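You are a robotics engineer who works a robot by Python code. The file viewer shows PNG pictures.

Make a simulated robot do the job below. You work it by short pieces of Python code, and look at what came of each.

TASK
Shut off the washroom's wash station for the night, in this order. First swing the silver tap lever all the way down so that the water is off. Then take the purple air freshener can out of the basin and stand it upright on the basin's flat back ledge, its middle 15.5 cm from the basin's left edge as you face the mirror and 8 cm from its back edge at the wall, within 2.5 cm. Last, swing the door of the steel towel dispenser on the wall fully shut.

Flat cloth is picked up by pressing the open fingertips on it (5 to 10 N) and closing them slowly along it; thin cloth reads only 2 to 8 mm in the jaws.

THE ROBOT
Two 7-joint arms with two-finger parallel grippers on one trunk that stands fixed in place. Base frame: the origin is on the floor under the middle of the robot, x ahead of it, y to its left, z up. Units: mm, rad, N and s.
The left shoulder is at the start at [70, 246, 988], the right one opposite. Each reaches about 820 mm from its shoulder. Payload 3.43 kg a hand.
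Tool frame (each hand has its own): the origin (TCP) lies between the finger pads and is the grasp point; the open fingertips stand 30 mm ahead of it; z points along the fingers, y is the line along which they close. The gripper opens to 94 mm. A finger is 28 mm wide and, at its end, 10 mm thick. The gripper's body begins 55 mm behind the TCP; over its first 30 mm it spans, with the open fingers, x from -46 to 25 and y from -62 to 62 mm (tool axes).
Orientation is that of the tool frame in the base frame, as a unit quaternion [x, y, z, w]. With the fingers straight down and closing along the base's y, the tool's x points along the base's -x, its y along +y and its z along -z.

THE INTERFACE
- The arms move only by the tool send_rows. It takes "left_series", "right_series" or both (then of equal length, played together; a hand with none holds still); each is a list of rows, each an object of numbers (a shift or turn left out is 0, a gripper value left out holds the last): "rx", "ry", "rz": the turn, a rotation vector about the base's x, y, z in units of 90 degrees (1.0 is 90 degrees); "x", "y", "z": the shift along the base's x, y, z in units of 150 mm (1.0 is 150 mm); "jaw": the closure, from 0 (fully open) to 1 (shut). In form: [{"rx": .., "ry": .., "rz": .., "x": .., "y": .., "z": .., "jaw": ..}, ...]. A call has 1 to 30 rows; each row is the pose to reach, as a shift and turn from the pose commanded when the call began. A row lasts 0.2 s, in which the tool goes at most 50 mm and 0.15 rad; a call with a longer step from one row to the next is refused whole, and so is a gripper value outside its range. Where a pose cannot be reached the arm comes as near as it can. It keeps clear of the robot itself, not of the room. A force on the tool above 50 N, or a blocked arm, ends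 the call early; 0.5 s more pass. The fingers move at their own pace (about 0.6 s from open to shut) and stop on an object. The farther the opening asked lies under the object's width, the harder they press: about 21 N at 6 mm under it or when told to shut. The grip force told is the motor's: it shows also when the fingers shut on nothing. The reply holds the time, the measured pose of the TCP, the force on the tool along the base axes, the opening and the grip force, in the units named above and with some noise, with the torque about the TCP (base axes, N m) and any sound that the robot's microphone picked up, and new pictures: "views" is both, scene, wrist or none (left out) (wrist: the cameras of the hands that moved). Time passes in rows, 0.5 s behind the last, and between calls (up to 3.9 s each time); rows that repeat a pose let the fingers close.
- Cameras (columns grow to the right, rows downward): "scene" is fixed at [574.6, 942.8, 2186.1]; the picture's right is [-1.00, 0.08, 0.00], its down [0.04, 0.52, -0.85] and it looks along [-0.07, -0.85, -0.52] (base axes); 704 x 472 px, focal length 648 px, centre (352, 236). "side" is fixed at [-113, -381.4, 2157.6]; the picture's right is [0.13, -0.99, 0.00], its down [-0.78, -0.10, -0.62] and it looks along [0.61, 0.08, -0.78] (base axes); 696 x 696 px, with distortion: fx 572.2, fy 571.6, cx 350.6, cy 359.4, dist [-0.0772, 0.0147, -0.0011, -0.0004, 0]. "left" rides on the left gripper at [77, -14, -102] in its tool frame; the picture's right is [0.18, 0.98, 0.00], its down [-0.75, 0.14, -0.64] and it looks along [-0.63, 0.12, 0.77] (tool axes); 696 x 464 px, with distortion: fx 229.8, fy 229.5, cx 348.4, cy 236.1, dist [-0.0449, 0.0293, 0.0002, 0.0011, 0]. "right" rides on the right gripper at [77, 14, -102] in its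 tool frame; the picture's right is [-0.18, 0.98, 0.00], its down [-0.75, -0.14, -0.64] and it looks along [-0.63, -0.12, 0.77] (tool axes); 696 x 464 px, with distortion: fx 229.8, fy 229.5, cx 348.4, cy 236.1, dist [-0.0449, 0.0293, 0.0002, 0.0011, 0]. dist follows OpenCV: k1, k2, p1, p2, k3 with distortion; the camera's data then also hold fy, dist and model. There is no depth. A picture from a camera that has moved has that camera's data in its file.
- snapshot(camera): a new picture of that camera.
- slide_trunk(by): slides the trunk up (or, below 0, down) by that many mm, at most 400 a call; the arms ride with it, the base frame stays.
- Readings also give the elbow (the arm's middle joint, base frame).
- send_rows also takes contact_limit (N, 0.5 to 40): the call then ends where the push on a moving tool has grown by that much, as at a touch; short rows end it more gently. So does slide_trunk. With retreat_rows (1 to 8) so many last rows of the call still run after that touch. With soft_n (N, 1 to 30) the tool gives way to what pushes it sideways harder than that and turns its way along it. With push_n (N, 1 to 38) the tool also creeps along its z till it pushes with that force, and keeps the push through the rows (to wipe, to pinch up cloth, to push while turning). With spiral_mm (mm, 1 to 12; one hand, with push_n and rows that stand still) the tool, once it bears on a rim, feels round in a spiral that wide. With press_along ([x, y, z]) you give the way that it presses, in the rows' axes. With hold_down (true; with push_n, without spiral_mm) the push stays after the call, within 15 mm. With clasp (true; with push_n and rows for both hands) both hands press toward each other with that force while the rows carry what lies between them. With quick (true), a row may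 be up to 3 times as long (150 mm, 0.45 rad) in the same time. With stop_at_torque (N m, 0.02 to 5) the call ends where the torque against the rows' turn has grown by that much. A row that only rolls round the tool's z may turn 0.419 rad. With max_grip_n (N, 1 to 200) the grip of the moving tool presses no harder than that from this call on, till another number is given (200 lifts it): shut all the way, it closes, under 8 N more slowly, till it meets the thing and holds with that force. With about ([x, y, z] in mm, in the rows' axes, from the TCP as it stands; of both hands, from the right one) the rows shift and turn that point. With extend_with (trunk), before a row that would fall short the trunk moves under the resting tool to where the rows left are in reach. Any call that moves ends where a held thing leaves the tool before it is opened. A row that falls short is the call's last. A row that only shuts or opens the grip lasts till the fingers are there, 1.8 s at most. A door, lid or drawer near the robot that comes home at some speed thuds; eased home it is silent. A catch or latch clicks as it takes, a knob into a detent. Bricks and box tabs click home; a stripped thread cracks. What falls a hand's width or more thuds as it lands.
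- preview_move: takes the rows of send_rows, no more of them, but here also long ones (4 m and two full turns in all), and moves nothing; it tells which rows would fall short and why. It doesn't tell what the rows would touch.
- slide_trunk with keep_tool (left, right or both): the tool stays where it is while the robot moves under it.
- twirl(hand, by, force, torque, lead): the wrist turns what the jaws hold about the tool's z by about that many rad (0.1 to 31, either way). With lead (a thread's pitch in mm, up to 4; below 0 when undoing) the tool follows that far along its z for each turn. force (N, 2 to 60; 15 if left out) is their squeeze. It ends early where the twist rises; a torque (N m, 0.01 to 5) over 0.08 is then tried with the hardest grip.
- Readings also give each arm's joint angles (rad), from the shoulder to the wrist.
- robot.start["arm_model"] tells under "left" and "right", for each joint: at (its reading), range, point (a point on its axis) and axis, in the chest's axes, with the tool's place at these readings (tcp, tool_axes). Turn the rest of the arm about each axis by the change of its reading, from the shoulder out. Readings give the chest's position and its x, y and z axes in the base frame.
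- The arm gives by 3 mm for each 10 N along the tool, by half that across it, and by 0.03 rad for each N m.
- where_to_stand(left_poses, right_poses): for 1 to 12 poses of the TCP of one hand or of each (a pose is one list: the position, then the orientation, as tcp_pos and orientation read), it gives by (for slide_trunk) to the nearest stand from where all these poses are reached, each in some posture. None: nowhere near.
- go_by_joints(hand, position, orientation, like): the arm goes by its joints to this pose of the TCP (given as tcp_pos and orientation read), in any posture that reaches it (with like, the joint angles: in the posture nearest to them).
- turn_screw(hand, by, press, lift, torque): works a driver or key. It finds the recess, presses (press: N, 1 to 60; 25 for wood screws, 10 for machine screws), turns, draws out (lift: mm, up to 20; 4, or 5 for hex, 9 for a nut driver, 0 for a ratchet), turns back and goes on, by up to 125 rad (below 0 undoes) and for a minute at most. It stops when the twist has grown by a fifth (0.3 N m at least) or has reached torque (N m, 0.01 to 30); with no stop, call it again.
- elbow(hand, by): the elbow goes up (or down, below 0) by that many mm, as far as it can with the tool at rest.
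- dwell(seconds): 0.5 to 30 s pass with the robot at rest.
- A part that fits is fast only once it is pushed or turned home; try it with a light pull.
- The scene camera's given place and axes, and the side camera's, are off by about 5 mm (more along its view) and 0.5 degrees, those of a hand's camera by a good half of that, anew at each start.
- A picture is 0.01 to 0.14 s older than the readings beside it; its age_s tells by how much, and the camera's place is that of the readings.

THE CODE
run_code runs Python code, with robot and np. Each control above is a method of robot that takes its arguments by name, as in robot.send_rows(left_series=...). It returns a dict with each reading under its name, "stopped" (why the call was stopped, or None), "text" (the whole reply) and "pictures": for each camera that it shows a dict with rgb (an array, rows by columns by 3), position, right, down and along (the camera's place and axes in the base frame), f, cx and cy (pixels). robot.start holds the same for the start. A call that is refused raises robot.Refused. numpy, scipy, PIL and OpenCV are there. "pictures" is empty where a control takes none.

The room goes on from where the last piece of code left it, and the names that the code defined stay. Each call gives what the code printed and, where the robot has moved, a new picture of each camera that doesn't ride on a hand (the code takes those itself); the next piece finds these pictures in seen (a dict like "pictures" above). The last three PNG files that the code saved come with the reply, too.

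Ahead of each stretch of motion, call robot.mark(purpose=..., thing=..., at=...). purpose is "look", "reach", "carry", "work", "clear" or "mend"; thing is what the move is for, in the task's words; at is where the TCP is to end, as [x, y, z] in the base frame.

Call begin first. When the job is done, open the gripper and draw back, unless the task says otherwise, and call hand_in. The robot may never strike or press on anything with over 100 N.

Request:
begin()

```text
The code runs in /workdir/runs/start0.
clock: 0.0
left_tcp_pos: [519.2, 246.2, 1219.7]
left_orientation: [0.0, 1.0, 0.0, 0.001]
left_ft_force: [-0.8, -0.4, 0.2]
left_ft_torque: [0.0, 0.01, -0.01]
left_width: 94.0
left_grasp_force: 0.1
left_joint angles: [2.63, 0.07, 0.22, 0.583, 1.656, 2.861, 1.916]
left_elbow: [234.6, 259.2, 1223.2]
right_tcp_pos: [518.2, -246.8, 1218.2]
right_orientation: [0.0, 1.0, 0.0, 0.001]
right_ft_force: [-0.4, 0.0, -0.2]
right_ft_torque: [0.02, 0.0, 0.0]
right_width: 93.9
right_grasp_force: 0.1
right_joint angles: [2.628, 0.086, 0.267, 0.586, 1.618, 2.861, 1.932]
right_elbow: [236.1, -262.7, 1225.4]
trunk travel left (down, up): [-568.0, 272.0]
chest position: [-0.5, -0.1, 988.2]
chest axes: [[1.0, 0.0, -0.0002], [0.0, 1.0, 0.0], [0.0002, 0.0, 1.0]]
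at 0 s; pictures: scene, side
```

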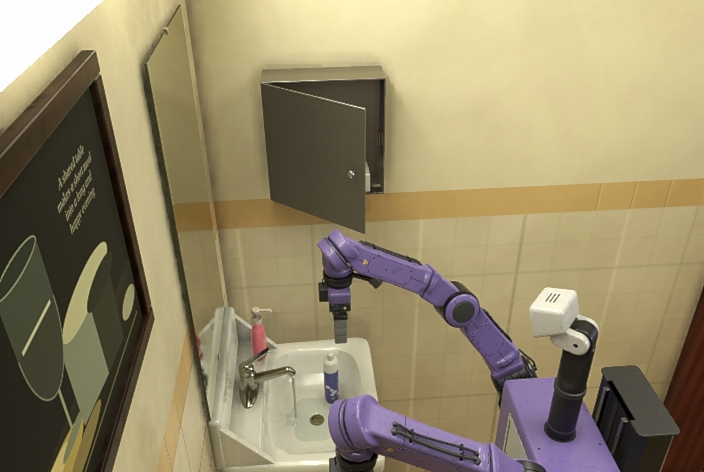

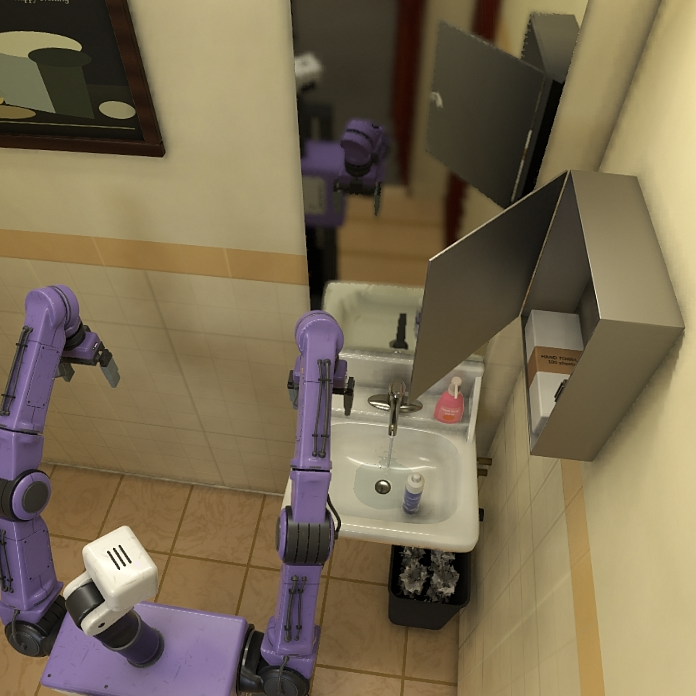

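```python
from PIL import Image
import cv2, json
print(robot.start.keys())
print(robot.start["arm_model"])
P={}
for c in ["scene","side","left","right"]:
    r=robot.snapshot(camera=c)
    p=r["pictures"][c]
    P[c]=p
    print(c,{k:v for k,v in p.items() if k!="rgb"})
    Image.fromarray(p["rgb"]).save(f"{c}0.png")
def crop(p,box,s,name):
    im=Image.fromarray(p["rgb"]).crop(box)
    im=im.resize((im.width*s,im.height*s),Image.BICUBIC); im.save(name)
crop(P["scene"],(190,280,410,472),5,"a.png")
crop(P["side"],(270,330,510,570),4,"b.png")
crop(P["right"],(0,0,696,464),2,"c.png")
```

```text
dict_keys(['stopped', 'text', 'clock', 'left_tcp_pos', 'left_orientation', 'left_ft_force', 'left_ft_torque', 'left_width', 'left_grasp_force', 'left_joint angles', 'left_elbow', 'right_tcp_pos', 'right_orientation', 'right_ft_force', 'right_ft_torque', 'right_width', 'right_grasp_force', 'right_joint angles', 'right_elbow', 'trunk travel left (down, up)', 'chest position', 'chest axes', 'pictures', 'arm_model'])
{'left': {'at': [2.62951, 0.07051, 0.22061, 0.58242, 1.65649, 2.8599, 1.91637], 'range': [[-1.15192, 2.96706], [-0.40143, 2.56563], [-2.56563, 2.56563], [0.03491, 2.51327], [-2.86234, 2.86234], [-2.86234, 2.86234], [-3.00197, 3.00197]], 'point': [[69.8, 177.1, 0.1], [69.8, 246.3, 0.1], [112.3, 252.4, 75.6], [236.8, 260.2, 238.1], [317.7, 260.3, 314.2], [517.9, 246.4, 421.2], [517.9, 246.3, 366.2]], 'axis': [[0.0, -1.0, 0.0], [-0.8718, 0.0, 0.4898], [-0.4886, -0.0705, -0.8696], [0.157, 0.9733, -0.1672], [-0.8801, 0.0611, -0.4707], [-0.8151, 0.2934, 0.4996], [-0.0007, 0.0001, 1.0]], 'slides': [False, False, False, False, False, False, False], 'tcp': [518.0, 246.3, 231.2], 'tool_axes': [[-1.0, 0.0, -0.0007], [0.0, 1.0, -0.0001], [0.0007, -0.0001, -1.0]]}, 'right': {'at': [2.62777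, 0.08604, 0.26773, 0.58661, 1.61775, 2.86007, 1.93208], 'range': [[-1.15192, 2.96706], [-0.40143, 2.56563], [-2.56563, 2.56563], [0.03491, 2.51327], [-2.86234, 2.86234], [-2.86234, 2.86234], [-3.00197, 3.00197]], 'point': [[69.8, -177.1, 0.1], [69.8, -246.3, 0.1], [112.4, -253.7, 75.5], [236.8, -263.3, 237.9], [317.9, -263.3, 313.8], [517.8, -246.3, 420.9], [517.9, -246.2, 365.9]], 'axis': [[0.0, -1.0, 0.0], [0.8709, 0.0, -0.4914], [0.4896, -0.0859, 0.8677], [-0.1897, 0.9608, 0.2021], [0.8789, 0.0744, 0.4713], [0.8105, 0.3073, -0.4987], [0.0011, 0.002, -1.0]], 'slides': [False, False, False, False, False, False, False], 'tcp': [518.0, -246.0, 230.9], 'tool_axes': [[-1.0, -0.0003, -0.0011], [-0.0003, 1.0, 0.0019], [0.0011, 0.002, -1.0]]}}
scene {'position': array([ 574.6,  942.8, 2186.1]), 'right': array([-0.997 ,  0.0773,  0.    ]), 'down': array([ 0.0405,  0.5227, -0.8516]), 'along': array([-0.0658, -0.849 , -0.5242]), 'f': 648.4, 'cx': 352.0, 'cy': 236.0, 'age_s': 0.098}
side {'position': array([-113. , -381.4, 2157.6]), 'right': array([ 0.1286, -0.9917,  0.    ]), 'down': array([-0.7783, -0.1009, -0.6197]), 'along': array([ 0.6146,  0.0797, -0.7848]), 'f': 572.2, 'cx': 350.6, 'cy': 359.4, 'fy': 571.6, 'dist': array([-0.0772,  0.0147, -0.0011, -0.0004,  0.    ]), 'model': 'radial', 'age_s': 0.122}
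left {'position': array([ 441.3,  231.3, 1321.2]), 'right': array([-1.832e-01,  9.831e-01, -1.000e-04]), 'down': array([0.753 , 0.1404, 0.6429]), 'along': array([ 0.632 ,  0.1178, -0.766 ]), 'f': 229.8, 'cx': 348.4, 'cy': 236.1, 'fy': 229.5, 'dist': array([-0.0449,  0.0293,  0.0002,  0.0011,  0.    ]), 'model': 'radial', 'age_s': 0.05}
right {'position': array([ 440.3, -232. , 1320.8]), 'right': array([0.1829, 0.9832, 0.0025]), 'down': array([ 0.7531, -0.1417,  0.6424]), 'along': array([ 0.632 , -0.1156, -0.7663]), 'f': 229.8, 'cx': 348.4, 'cy': 236.1, 'fy': 229.5, 'dist': array([-0.0449,  0.0293,  0.0002,  0.0011,  0.    ]), 'model': 'radial', 'age_s': 0.031}
at 0 s; pictures: a.png, b.png, c.png
```

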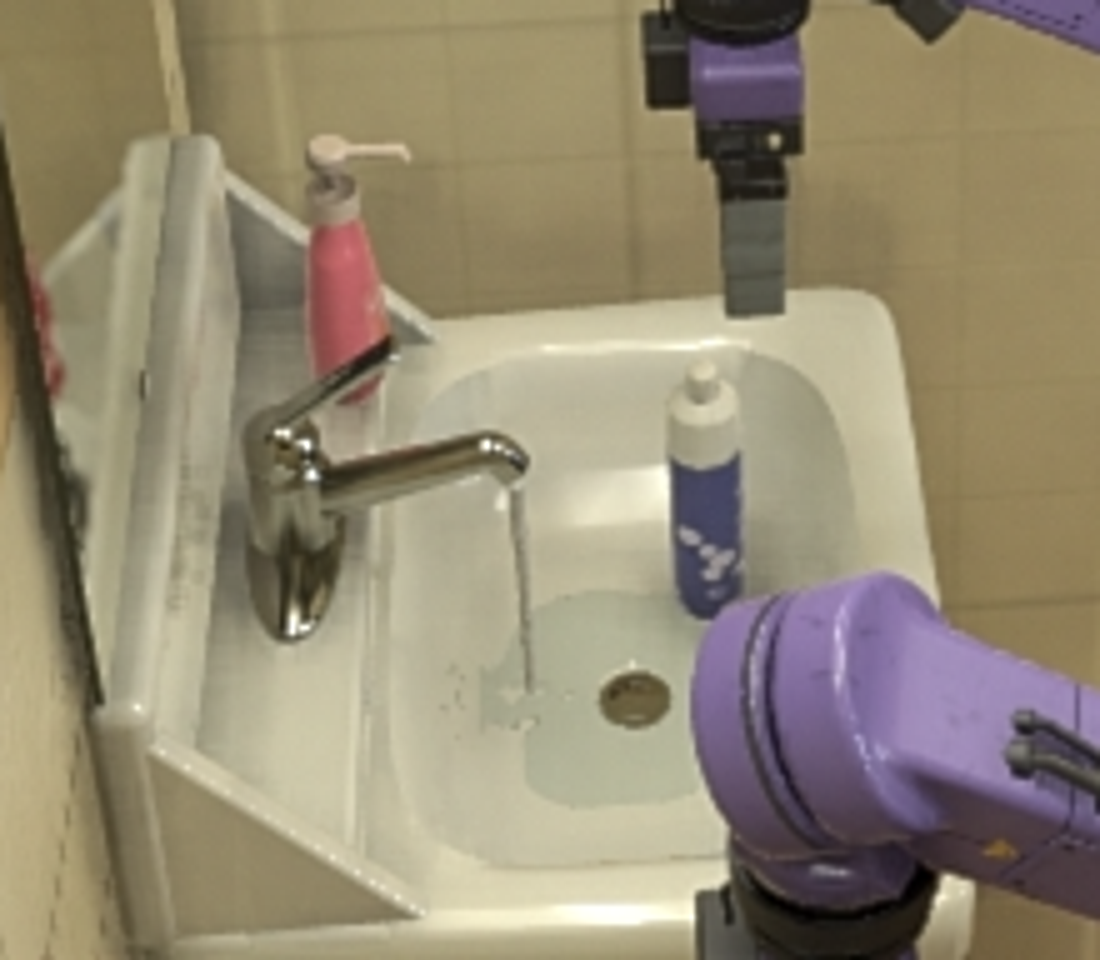

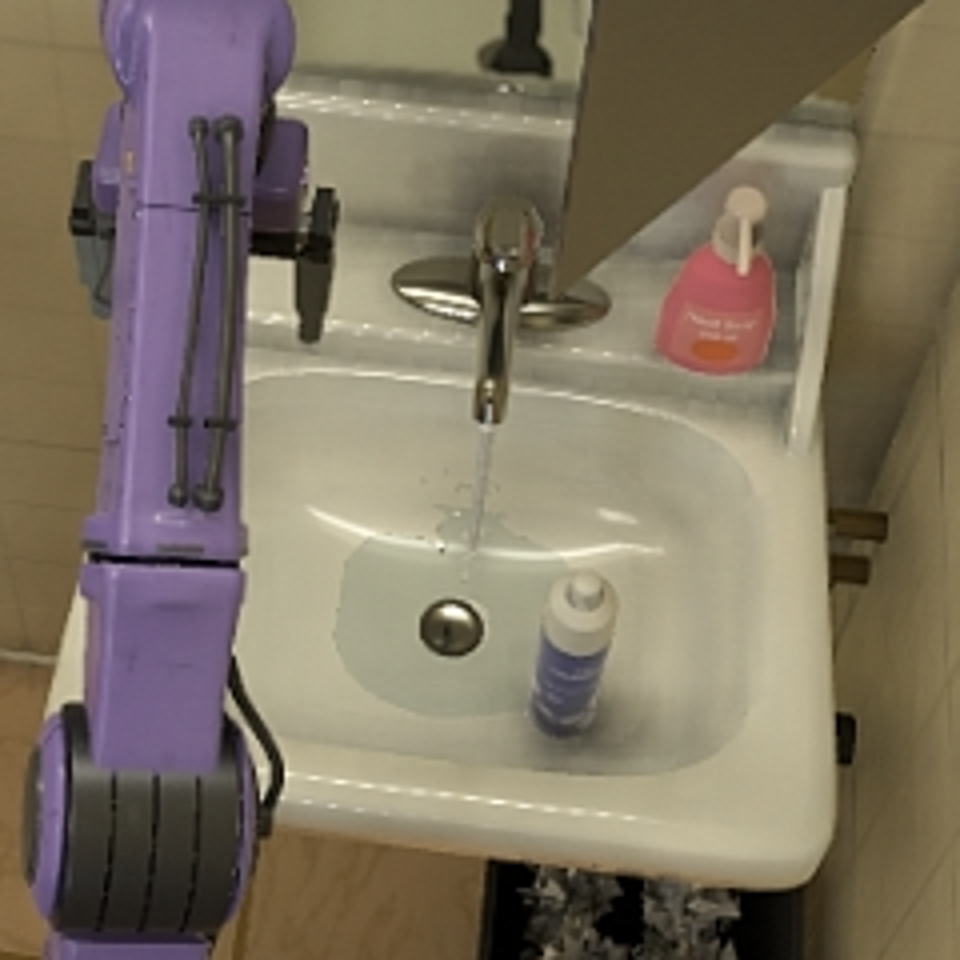

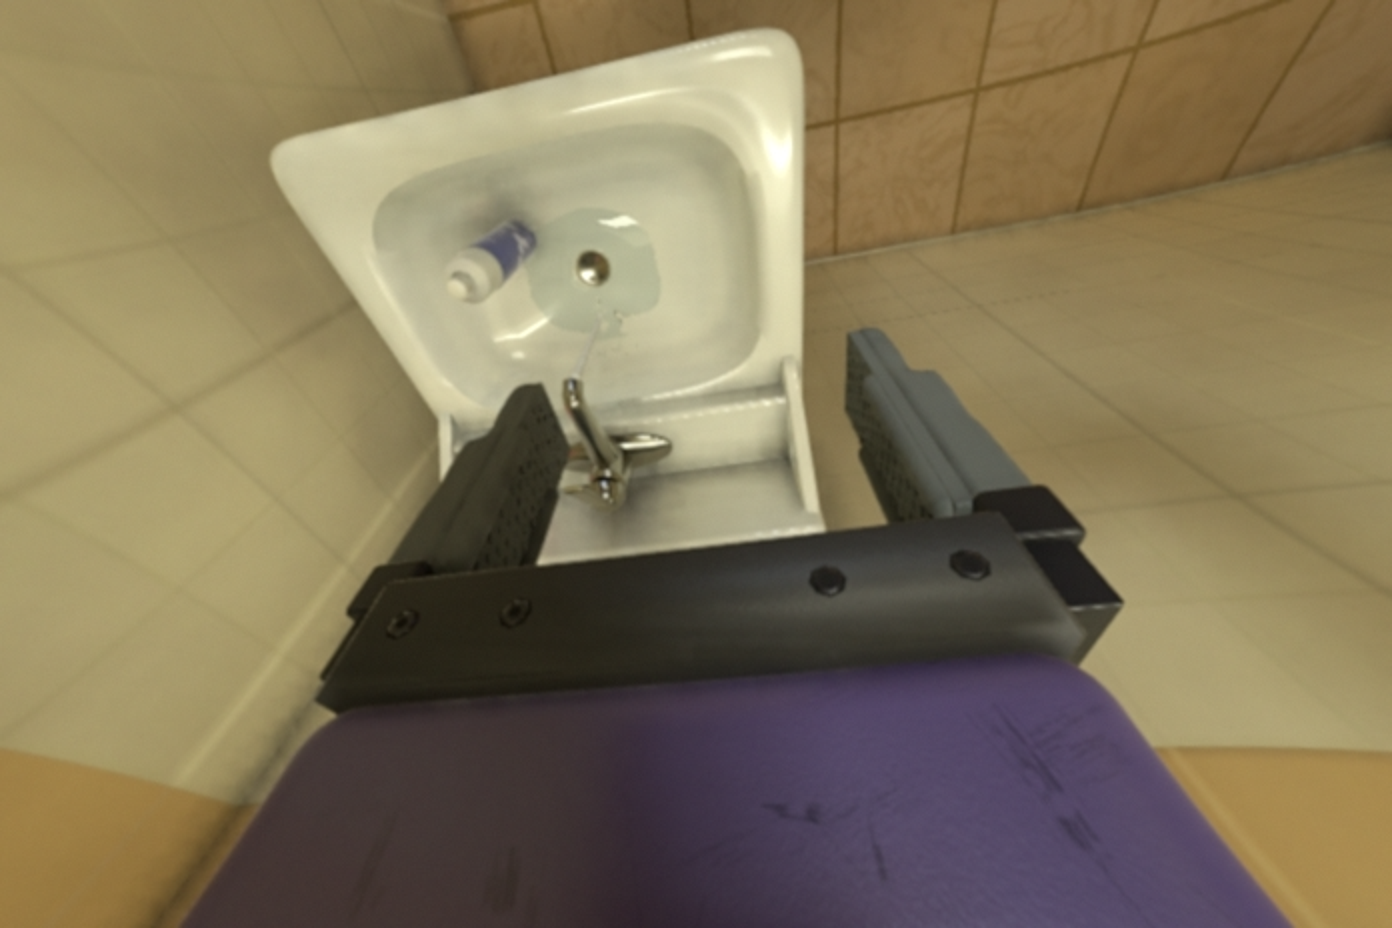

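```python
from PIL import ImageDraw
from scipy.spatial.transform import Rotation as R
def K(p): return np.array([[p["f"],0,p["cx"]],[0,p.get("fy",p["f"]),p["cy"]],[0,0,1.]])
def D(p): return np.array(p.get("dist",np.zeros(5)),float)
def Rc(p): return np.array([p["right"],p["down"],p["along"]],float)
def ray(p,uv):
    x=cv2.undistortPointsIter(np.array([[uv]],float),K(p),D(p),None,None,(3,100,1e-9))[0,0]
    d=Rc(p).T@np.array([x[0],x[1],1]); return np.array(p["position"],float),d/np.linalg.norm(d)
def proj(p,X):
    X=np.atleast_2d(np.array(X,float)); c=(X-p["position"])@Rc(p).T
    return cv2.projectPoints(c,np.zeros(3),np.zeros(3),K(p),D(p))[0][:,0]
def tri(*obs):
    A=np.zeros((3,3));b=np.zeros(3)
    for p,uv in obs:
        o,d=ray(p,uv);M=np.eye(3)-np.outer(d,d);A+=M;b+=M@o
    X=np.linalg.solve(A,b)
    return X.round(1),[ (proj(p,X)[0]-uv).round(1) for p,uv in obs]
def onplane(p,uv,ax,val):
    o,d=ray(p,uv);return (o+d*(val-o[ax])/d[ax]).round(1)
def crop(p,box,s,name,grid=10,pts=None):
    im=Image.fromarray(p["rgb"]).crop(box)
    im=im.resize((im.width*s,im.height*s),Image.BICUBIC)
    dr=ImageDraw.Draw(im)
    for u in range((box[0]//grid+1)*grid,box[2],grid):
        x=(u-box[0]+.5)*s; dr.line([x,0,x,8],fill="red"); dr.text((x-8,9),str(u),fill="red")
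    for v in range((box[1]//grid+1)*grid,box[3],grid):
        y=(v-box[1]+.5)*s; dr.line([0,y,8,y],fill="red"); dr.text((10,y-5),str(v),fill="red")
    if pts is not None:
        for uv in proj(p,pts):
            x,y=(uv[0]-box[0]+.5)*s,(uv[1]-box[1]+.5)*s
            dr.ellipse([x-2,y-2,x+2,y+2],fill="cyan")
    im.save(name)
def avg(c,n=6):
    ps=[robot.snapshot(camera=c)["pictures"][c] for _ in range(n)]
    p=dict(ps[0]); p["rgb"]=np.mean([q["rgb"] for q in ps],0).round().astype(np.uint8)
    for k in ["position","right","down","along"]: p[k]=np.mean([q[k] for q in ps],0)
    return p
P={c:avg(c) for c in ["scene","side","left","right"]}
crop(P["scene"],(220,320,350,440),9,"a.png")
crop(P["right"],(200,90,430,290),5,"b.png")
crop(P["left"],(0,0,696,464),2,"c.png",grid=50)
```

```text
at 0 s; pictures: a.png, b.png, c.png
```

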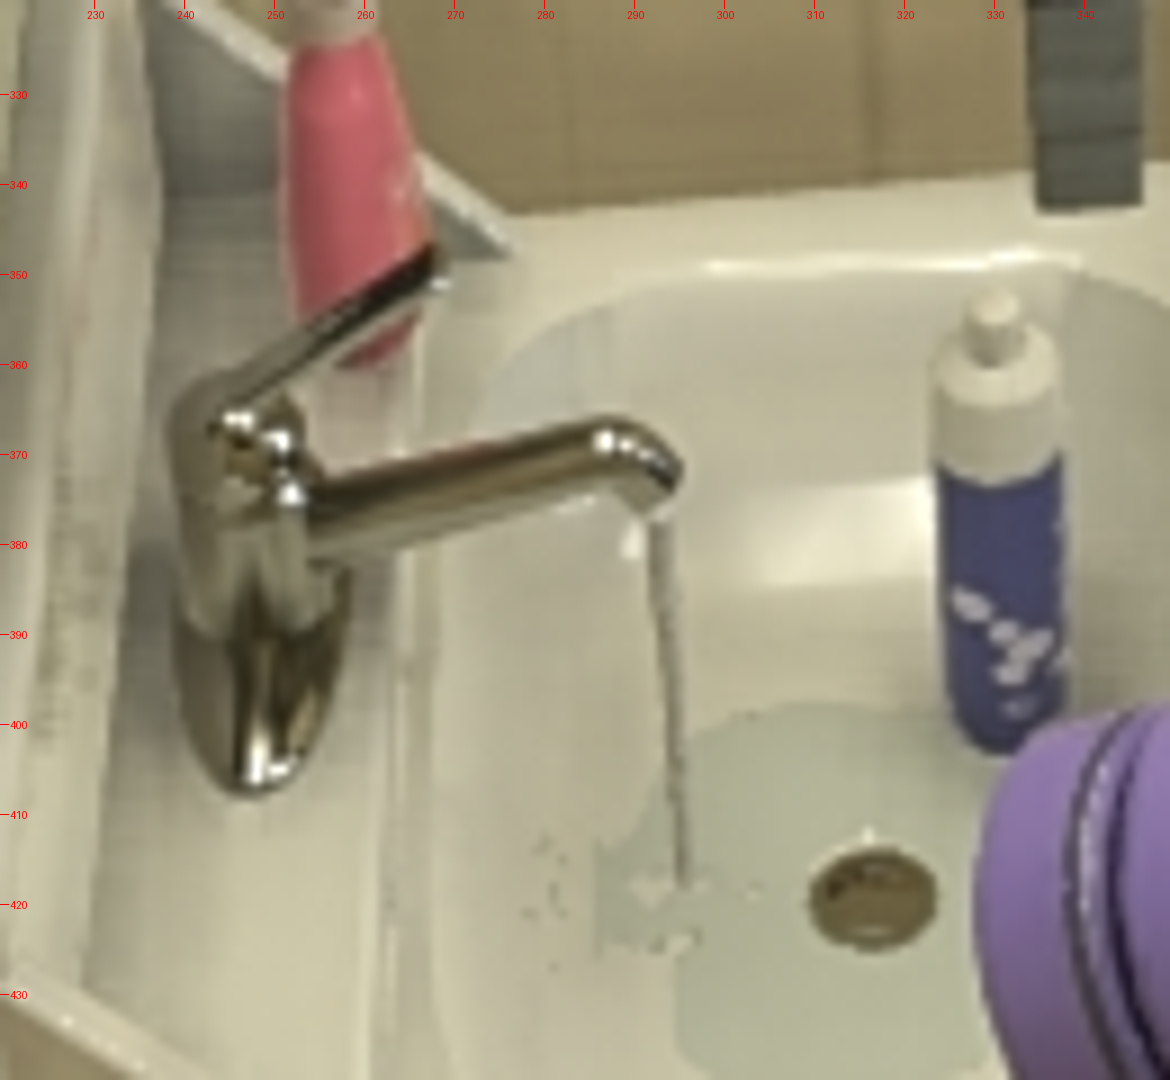

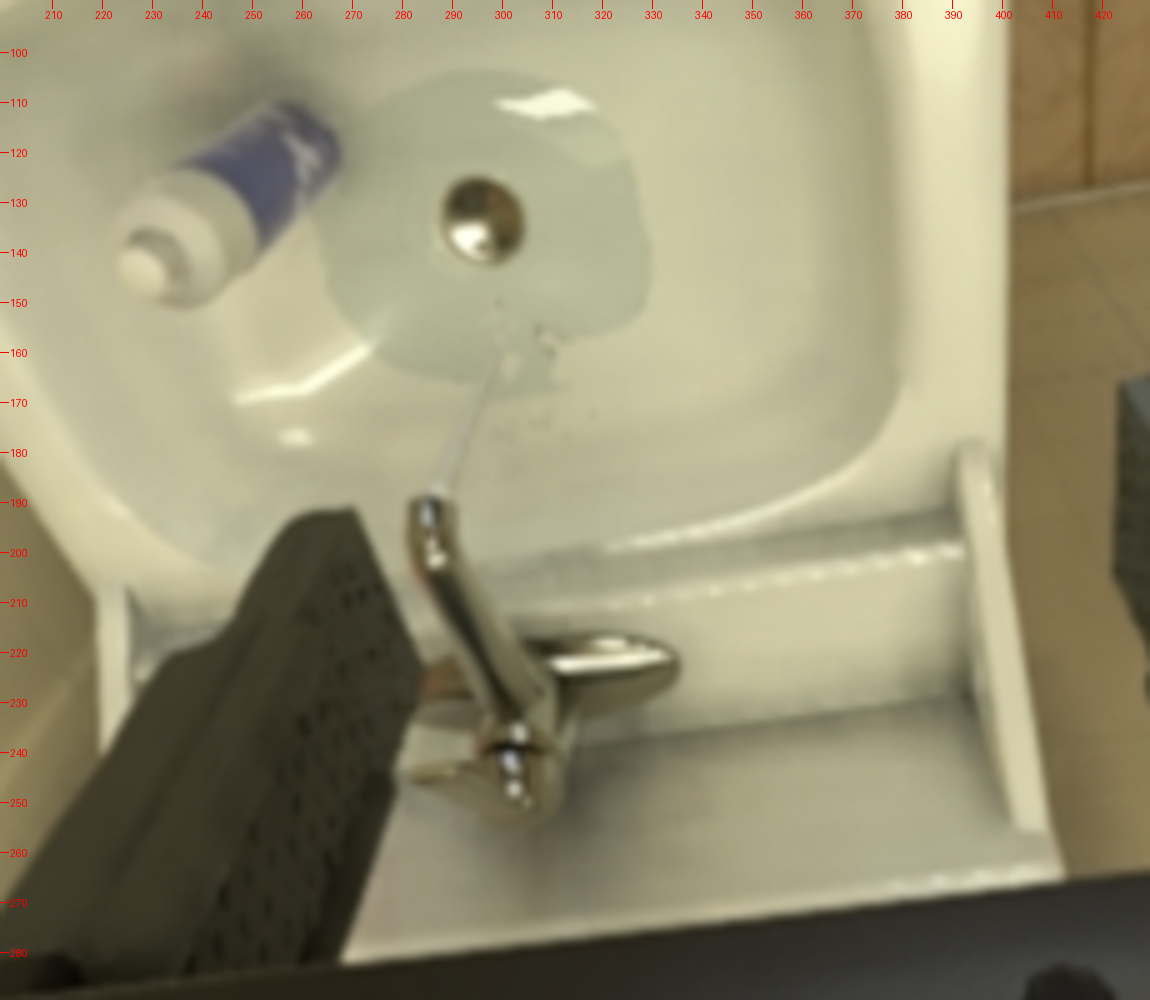

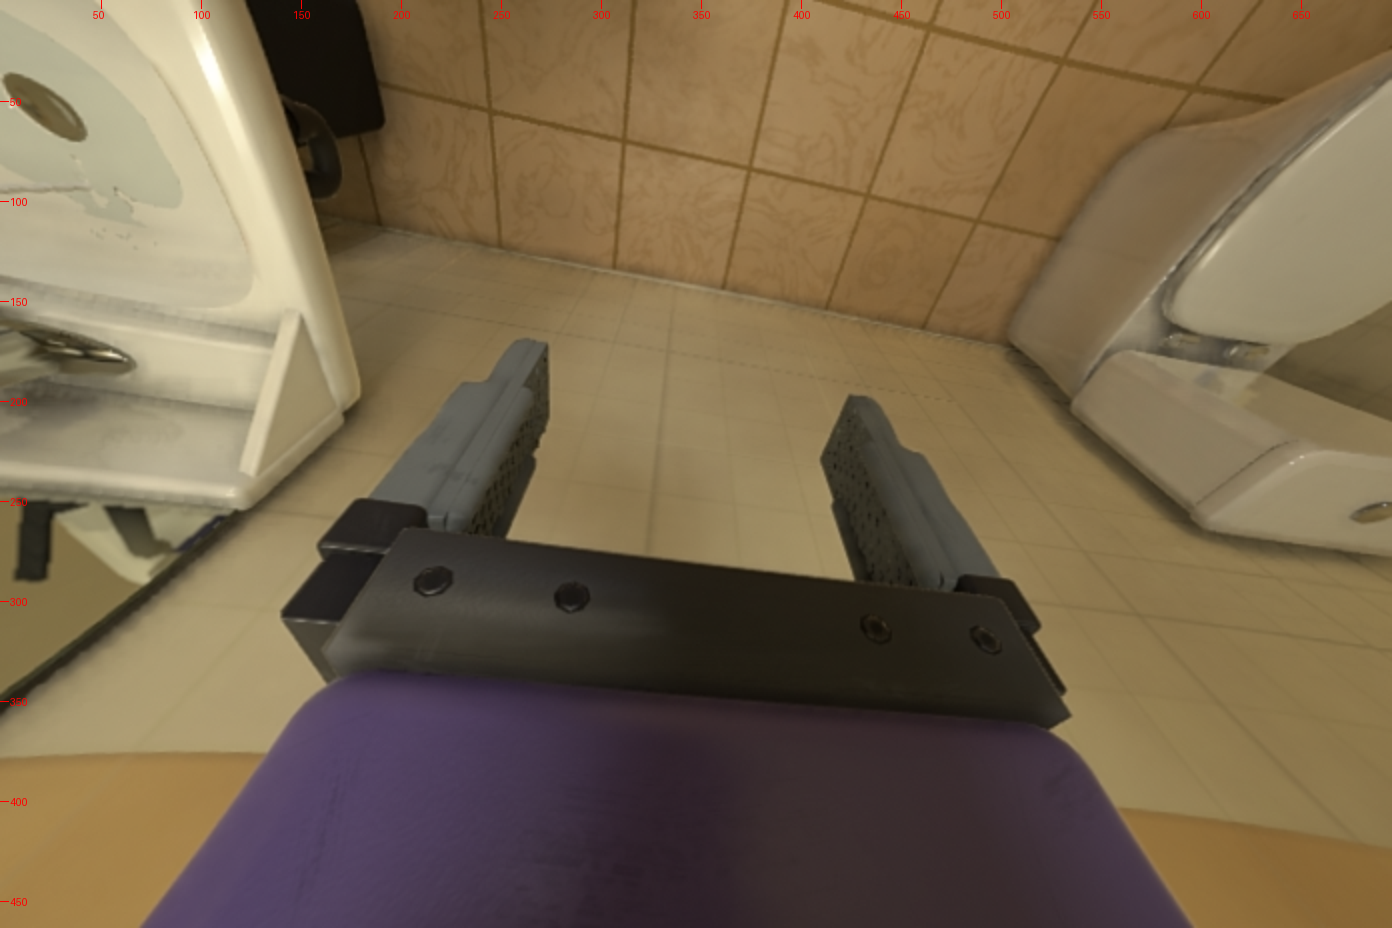

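```python
crop(P["side"],(350,350,490,530),7,"a.png")
crop(P["left"],(0,20,200,280),5,"b.png")
crop(P["scene"],(195,295,395,472),6,"c.png")
```

```text
at 0 s; pictures: a.png, b.png, c.png
```

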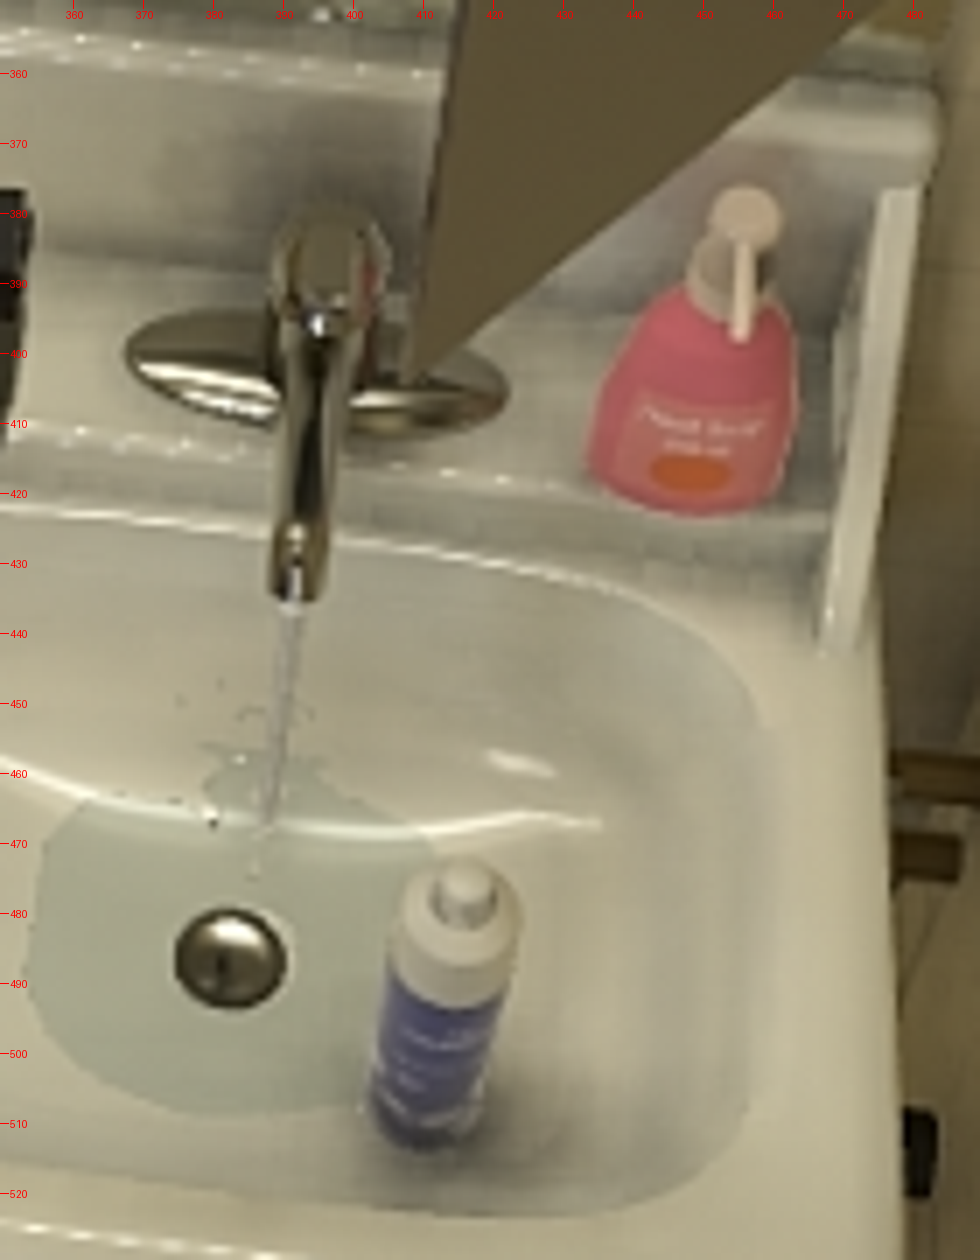

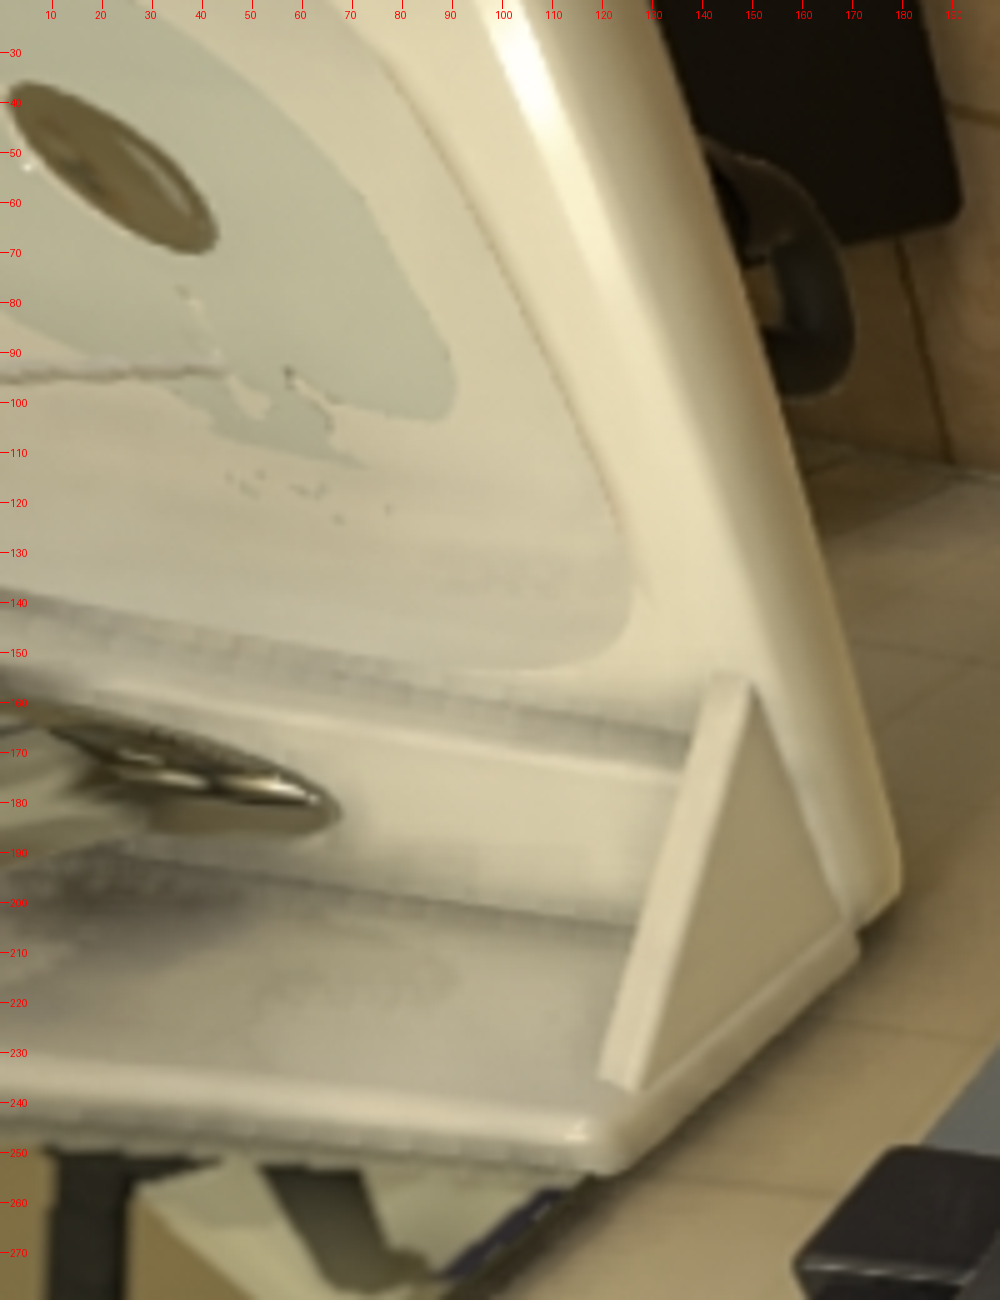

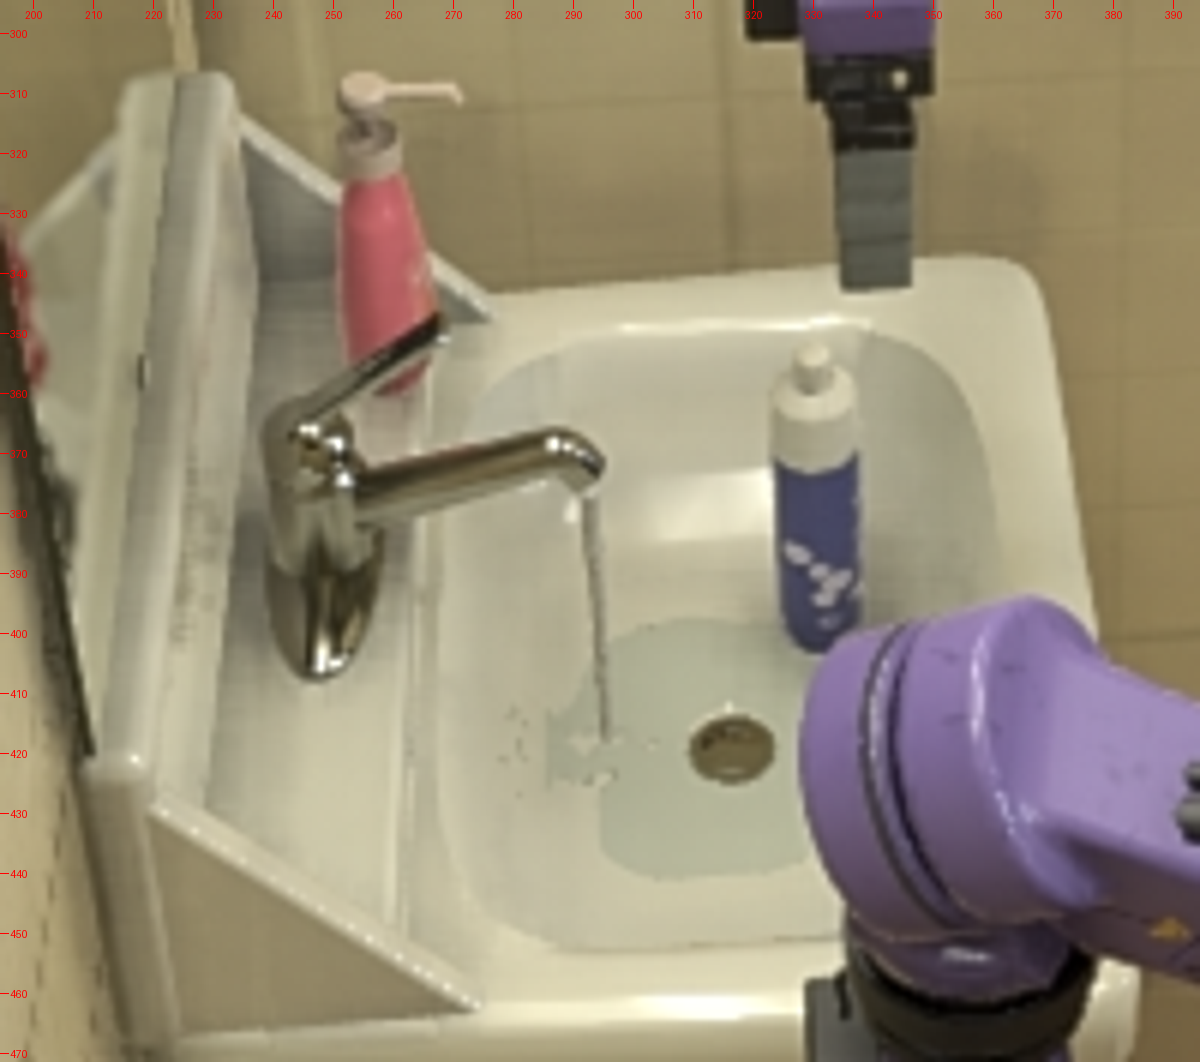

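```python
S,Sd,L,Rr=P["scene"],P["side"],P["left"],P["right"]
F={
"drain":[(S,(316.4,419.4)),(Sd,(382.4,486.5)),(Rr,(296,133.6)),(L,(22.5,53.4))],
"cantop":[(S,(329.8,353.7)),(Sd,(416,476.2)),(Rr,(228,144.2))],
"spout":[(S,(292,375.5)),(Sd,(391.5,434.5)),(Rr,(286,190))],
"levertip":[(S,(268.6,349)),(Rr,(281.5,244.5))],
"plateL":[(S,(247,408)),(Sd,(367.3,400)),(Rr,(335.5,222.5)),(L,(68,182))],
"gussetL_foot_out":[(S,(274.6,463)),(Rr,(396.5,178)),(L,(150,155.5))],
"gussetL_top_out":[(S,(219.5,429)),(Rr,(408.5,255.5)),(L,(127,237.5))],
"gussetL_top_in":[(S,(220.5,426)),(Rr,(402.5,256)),(L,(119.3,235))],
"gussetR_foot_in":[(S,(276.5,348)),(Sd,(466,443)),(Rr,(225,207.5))],
"gussetR_top_in":[(S,(234,316)),(Sd,(475,376))],
"soaptop":[(S,(254.8,309.2)),(Sd,(455.8,380.2))],
"ledge_backL":[(Rr,(393,229)),(L,(135,206))],
}
for k,v in F.items(): print(k,*tri(*v))
crop(P["scene"],(245,50,405,250),6,"a.png")
crop(P["side"],(390,150,696,480),4,"b.png")
crop(P["right"],(120,0,430,290),4,"c.png")
```

```text
drain [ 578.  -381.4  742.4] [array([-0.9,  1.9]), array([ 1.2, -1.4]), array([1.3, 0.2]), array([-9.2, -7. ])]
cantop [ 526.6 -457.   925.6] [array([1.1, 1.3]), array([ 0.7, -2. ]), array([-1.2, -0.6])]
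spout [ 635.2 -390.3  916.9] [array([0.9, 0.3]), array([ 1. , -0.5]), array([1.1, 0.4])]
levertip [ 696.7 -404.6 1006.1] [array([-0.1, -0.1]), array([ 0.1, -0.1])]
plateL [ 763.1 -317.   874.4] [array([-1. ,  1.2]), array([ 1.3, -1.2]), array([2.3, 0.5]), array([-5.1, -4.1])]
gussetL_foot_out [ 690.8 -162.9  835.9] [array([-2.3,  1.1]), array([1.3, 0. ]), array([-3.7, -3.1])]
gussetL_top_out [ 813.2 -164.7  968. ] [array([-1.7,  1.2]), array([1.3, 1.1]), array([-3.3, -2.7])]
gussetL_top_in [ 811.9 -177.7  966.3] [array([-1.5,  0.5]), array([1.1, 0.4]), array([-2.5, -2.1])]
gussetR_foot_in [ 685.1 -588.7  841.9] [array([1.3, 1.2]), array([ 1. , -2.5]), array([-0.3, -0.7])]
gussetR_top_in [ 803.6 -588.8  976. ] [array([0.9, 0.8]), array([ 0.7, -1.3])]
soaptop [ 734.1 -530.8 1042.2] [array([1. , 0.9]), array([ 0.8, -1.5])]
ledge_backL [ 795.2 -188.2  890.7] [array([0.1, 0.7]), array([ 0.1, -0.8])]
at 0 s; pictures: a.png, b.png, c.png
```

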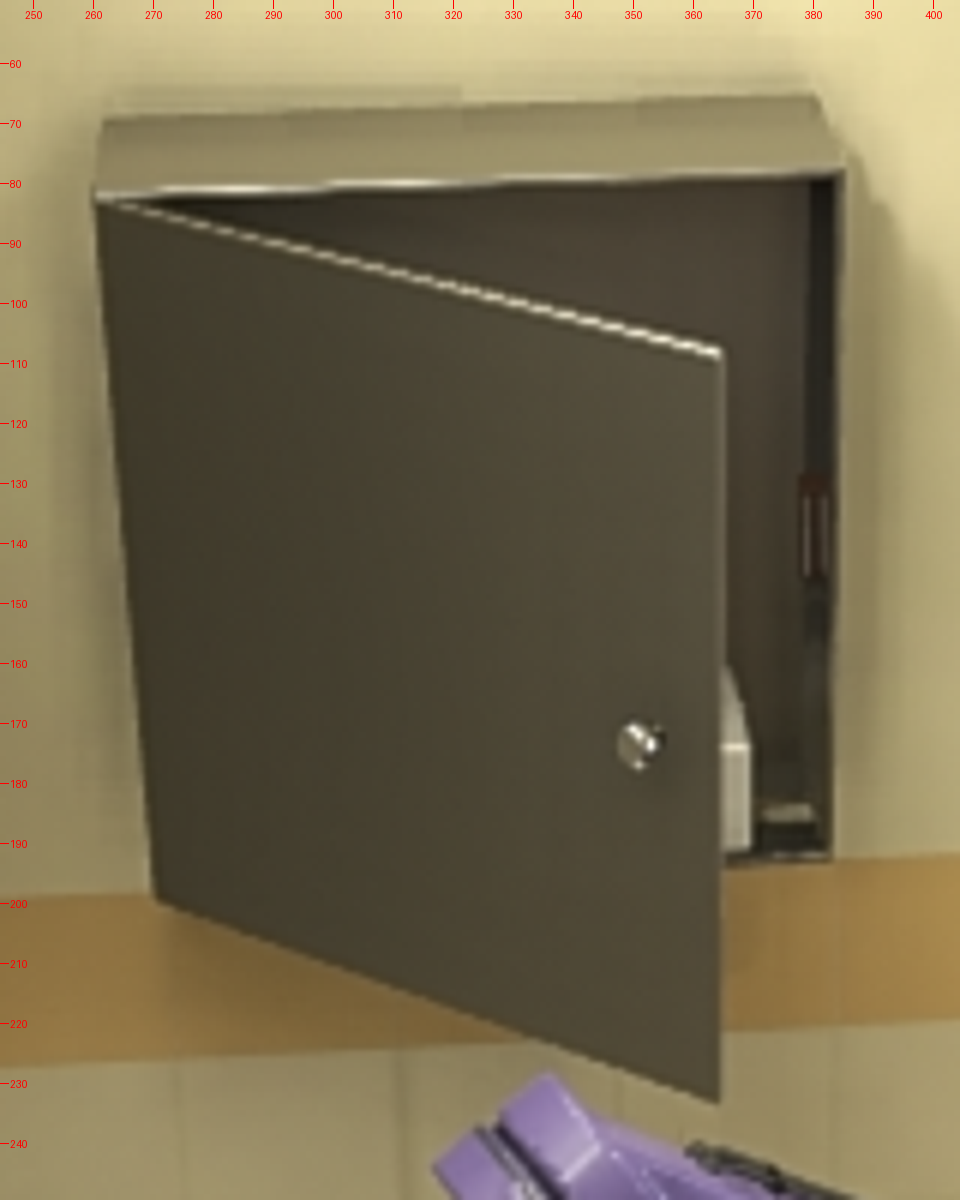

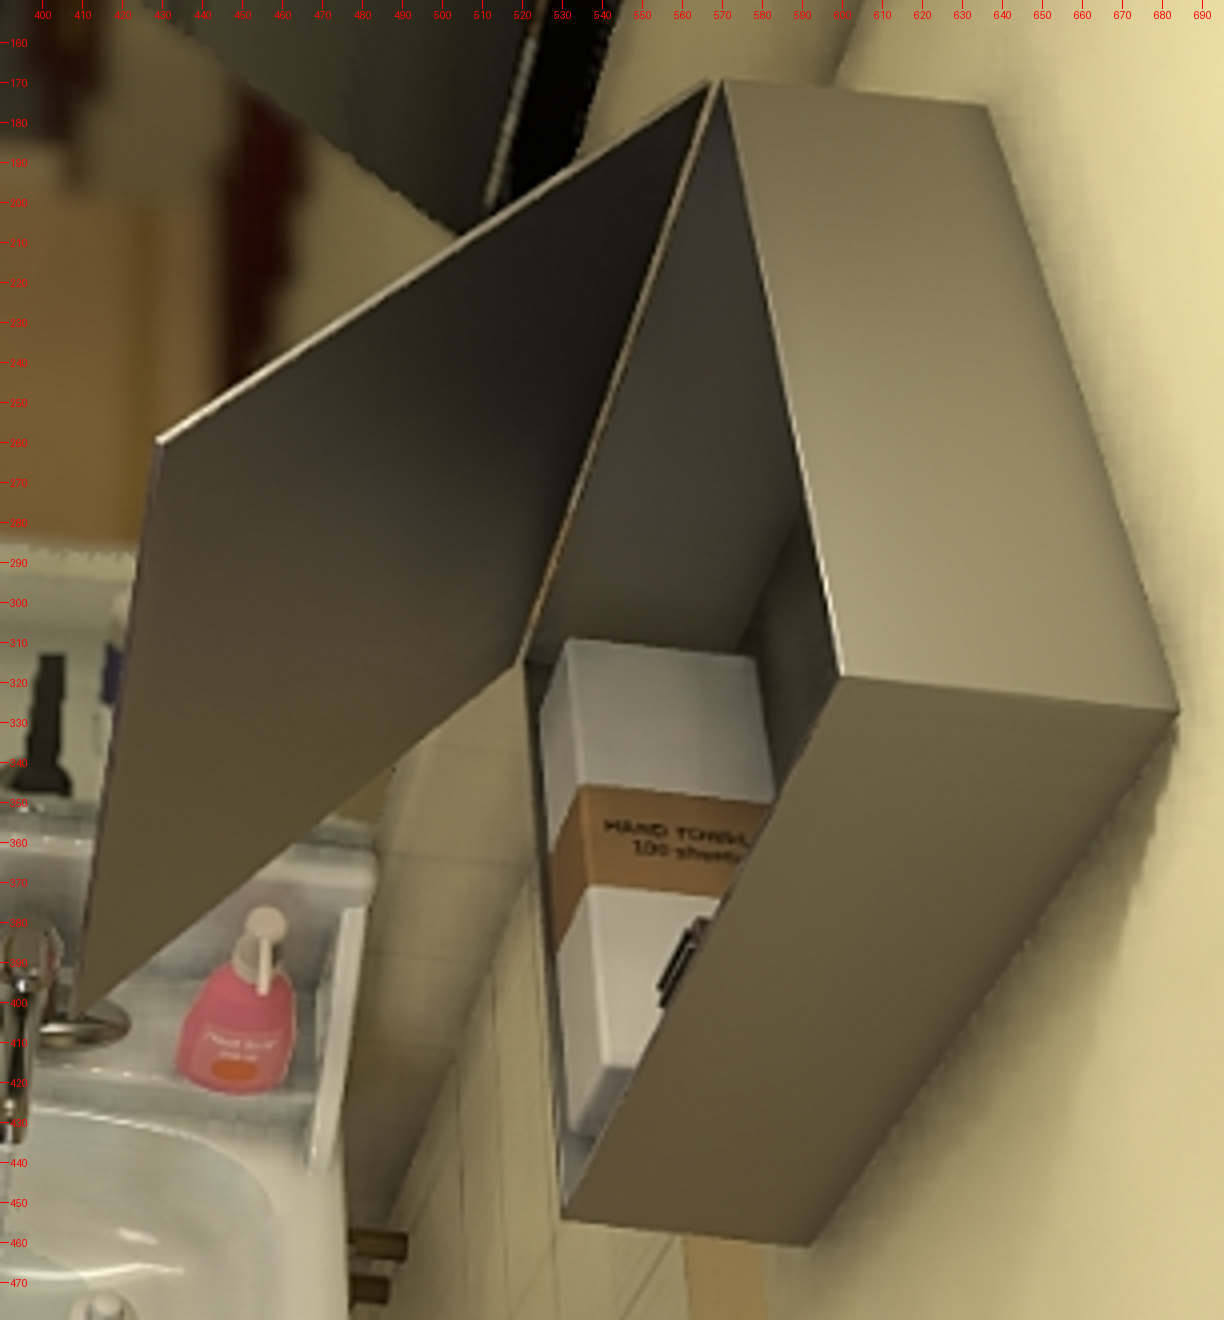

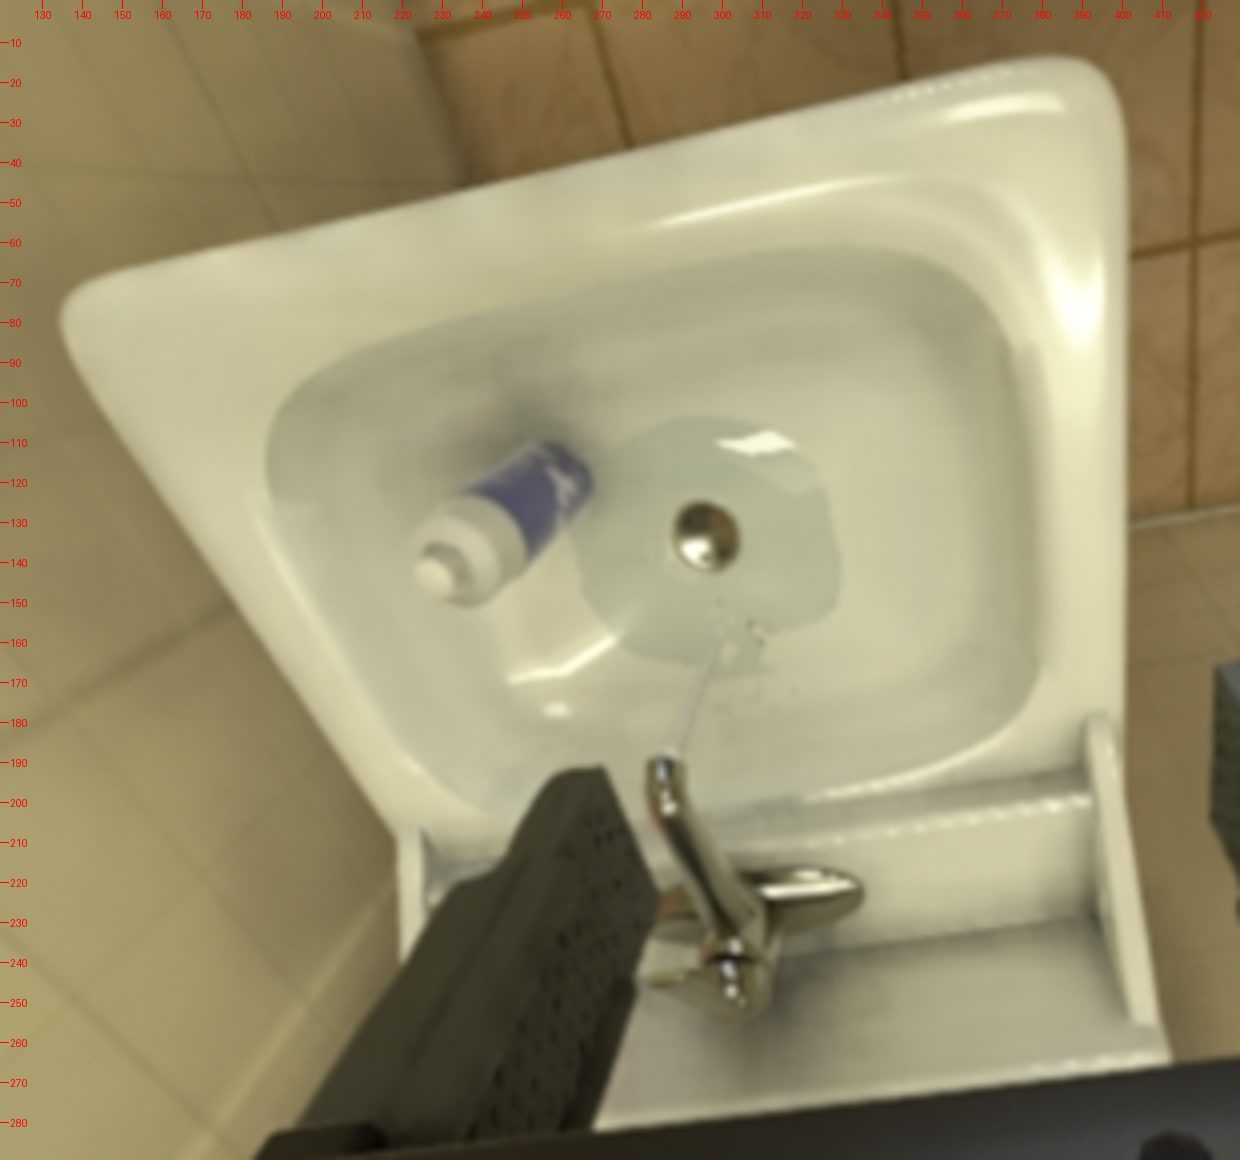

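```python
F.update({
"door_top_free":[(S,(364.8,108.2)),(Sd,(428.8,259.6))],
"door_bot_free":[(S,(364.3,233.3)),(Sd,(408,404.5))],
"door_top_hinge":[(S,(260.3,82.3)),(Sd,(567,170))],
"door_bot_hinge":[(S,(270.3,199.5)),(Sd,(519,314.5))],
"box_top_near_front":[(S,(385.3,77.8)),(Sd,(600,318))],
"box_top_near_back":[(S,(380,65.2)),(Sd,(684,327.3))],
"box_top_far_back":[(S,(261.7,69.4)),(Sd,(636,175.8))],
"box_bot_near_front":[(S,(383,192.7)),(Sd,(529.7,454))],
})
for k,v in list(F.items())[12:]: print(k,*tri(*v))
st=robot.start
def tips(h,st):
    p=np.array(st[h+"_tcp_pos"]);Rm=R.from_quat(st[h+"_orientation"]).as_matrix();w=st[h+"_width"]/2
    return np.array([p+Rm@np.array([x,y,30]) for y in (-w-10,-w,w,w+10) for x in (-14,14)])
T=np.vstack([tips("left",st),tips("right",st)])
crop(S,(305,270,375,360),10,"a.png",pts=T)
crop(Sd,(40,330,140,410),10,"b.png",pts=T)
crop(Sd,(275,360,375,440),10,"c.png",pts=T)
```

```text
door_top_free [ 439.3 -410.2 1675.9] [array([1. , 1.2]), array([ 1.2, -2.6])]
door_bot_free [ 436.5 -409.9 1354.4] [array([1.2, 0.9]), array([ 1.1, -2. ])]
door_top_hinge [ 676.1 -610.6 1672.8] [array([1. , 1.7]), array([ 1.4, -3. ])]
door_bot_hinge [ 673.4 -609.  1351.4] [array([0.7, 0.8]), array([ 0.7, -1.4])]
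box_top_near_front [ 368.4 -614.  1675.5] [array([1.2, 1.5]), array([ 2. , -3.8])]
box_top_near_back [ 369.3 -713.7 1675.4] [array([1.4, 2. ]), array([ 2.8, -5. ])]
box_top_far_back [ 677.3 -715.  1672.8] [array([0.8, 1.5]), array([ 1.4, -2.8])]
box_bot_near_front [ 365.4 -610.2 1357.6] [array([1.5, 1.2]), array([ 1.6, -3. ])]
at 0 s; pictures: a.png, b.png, c.png
```

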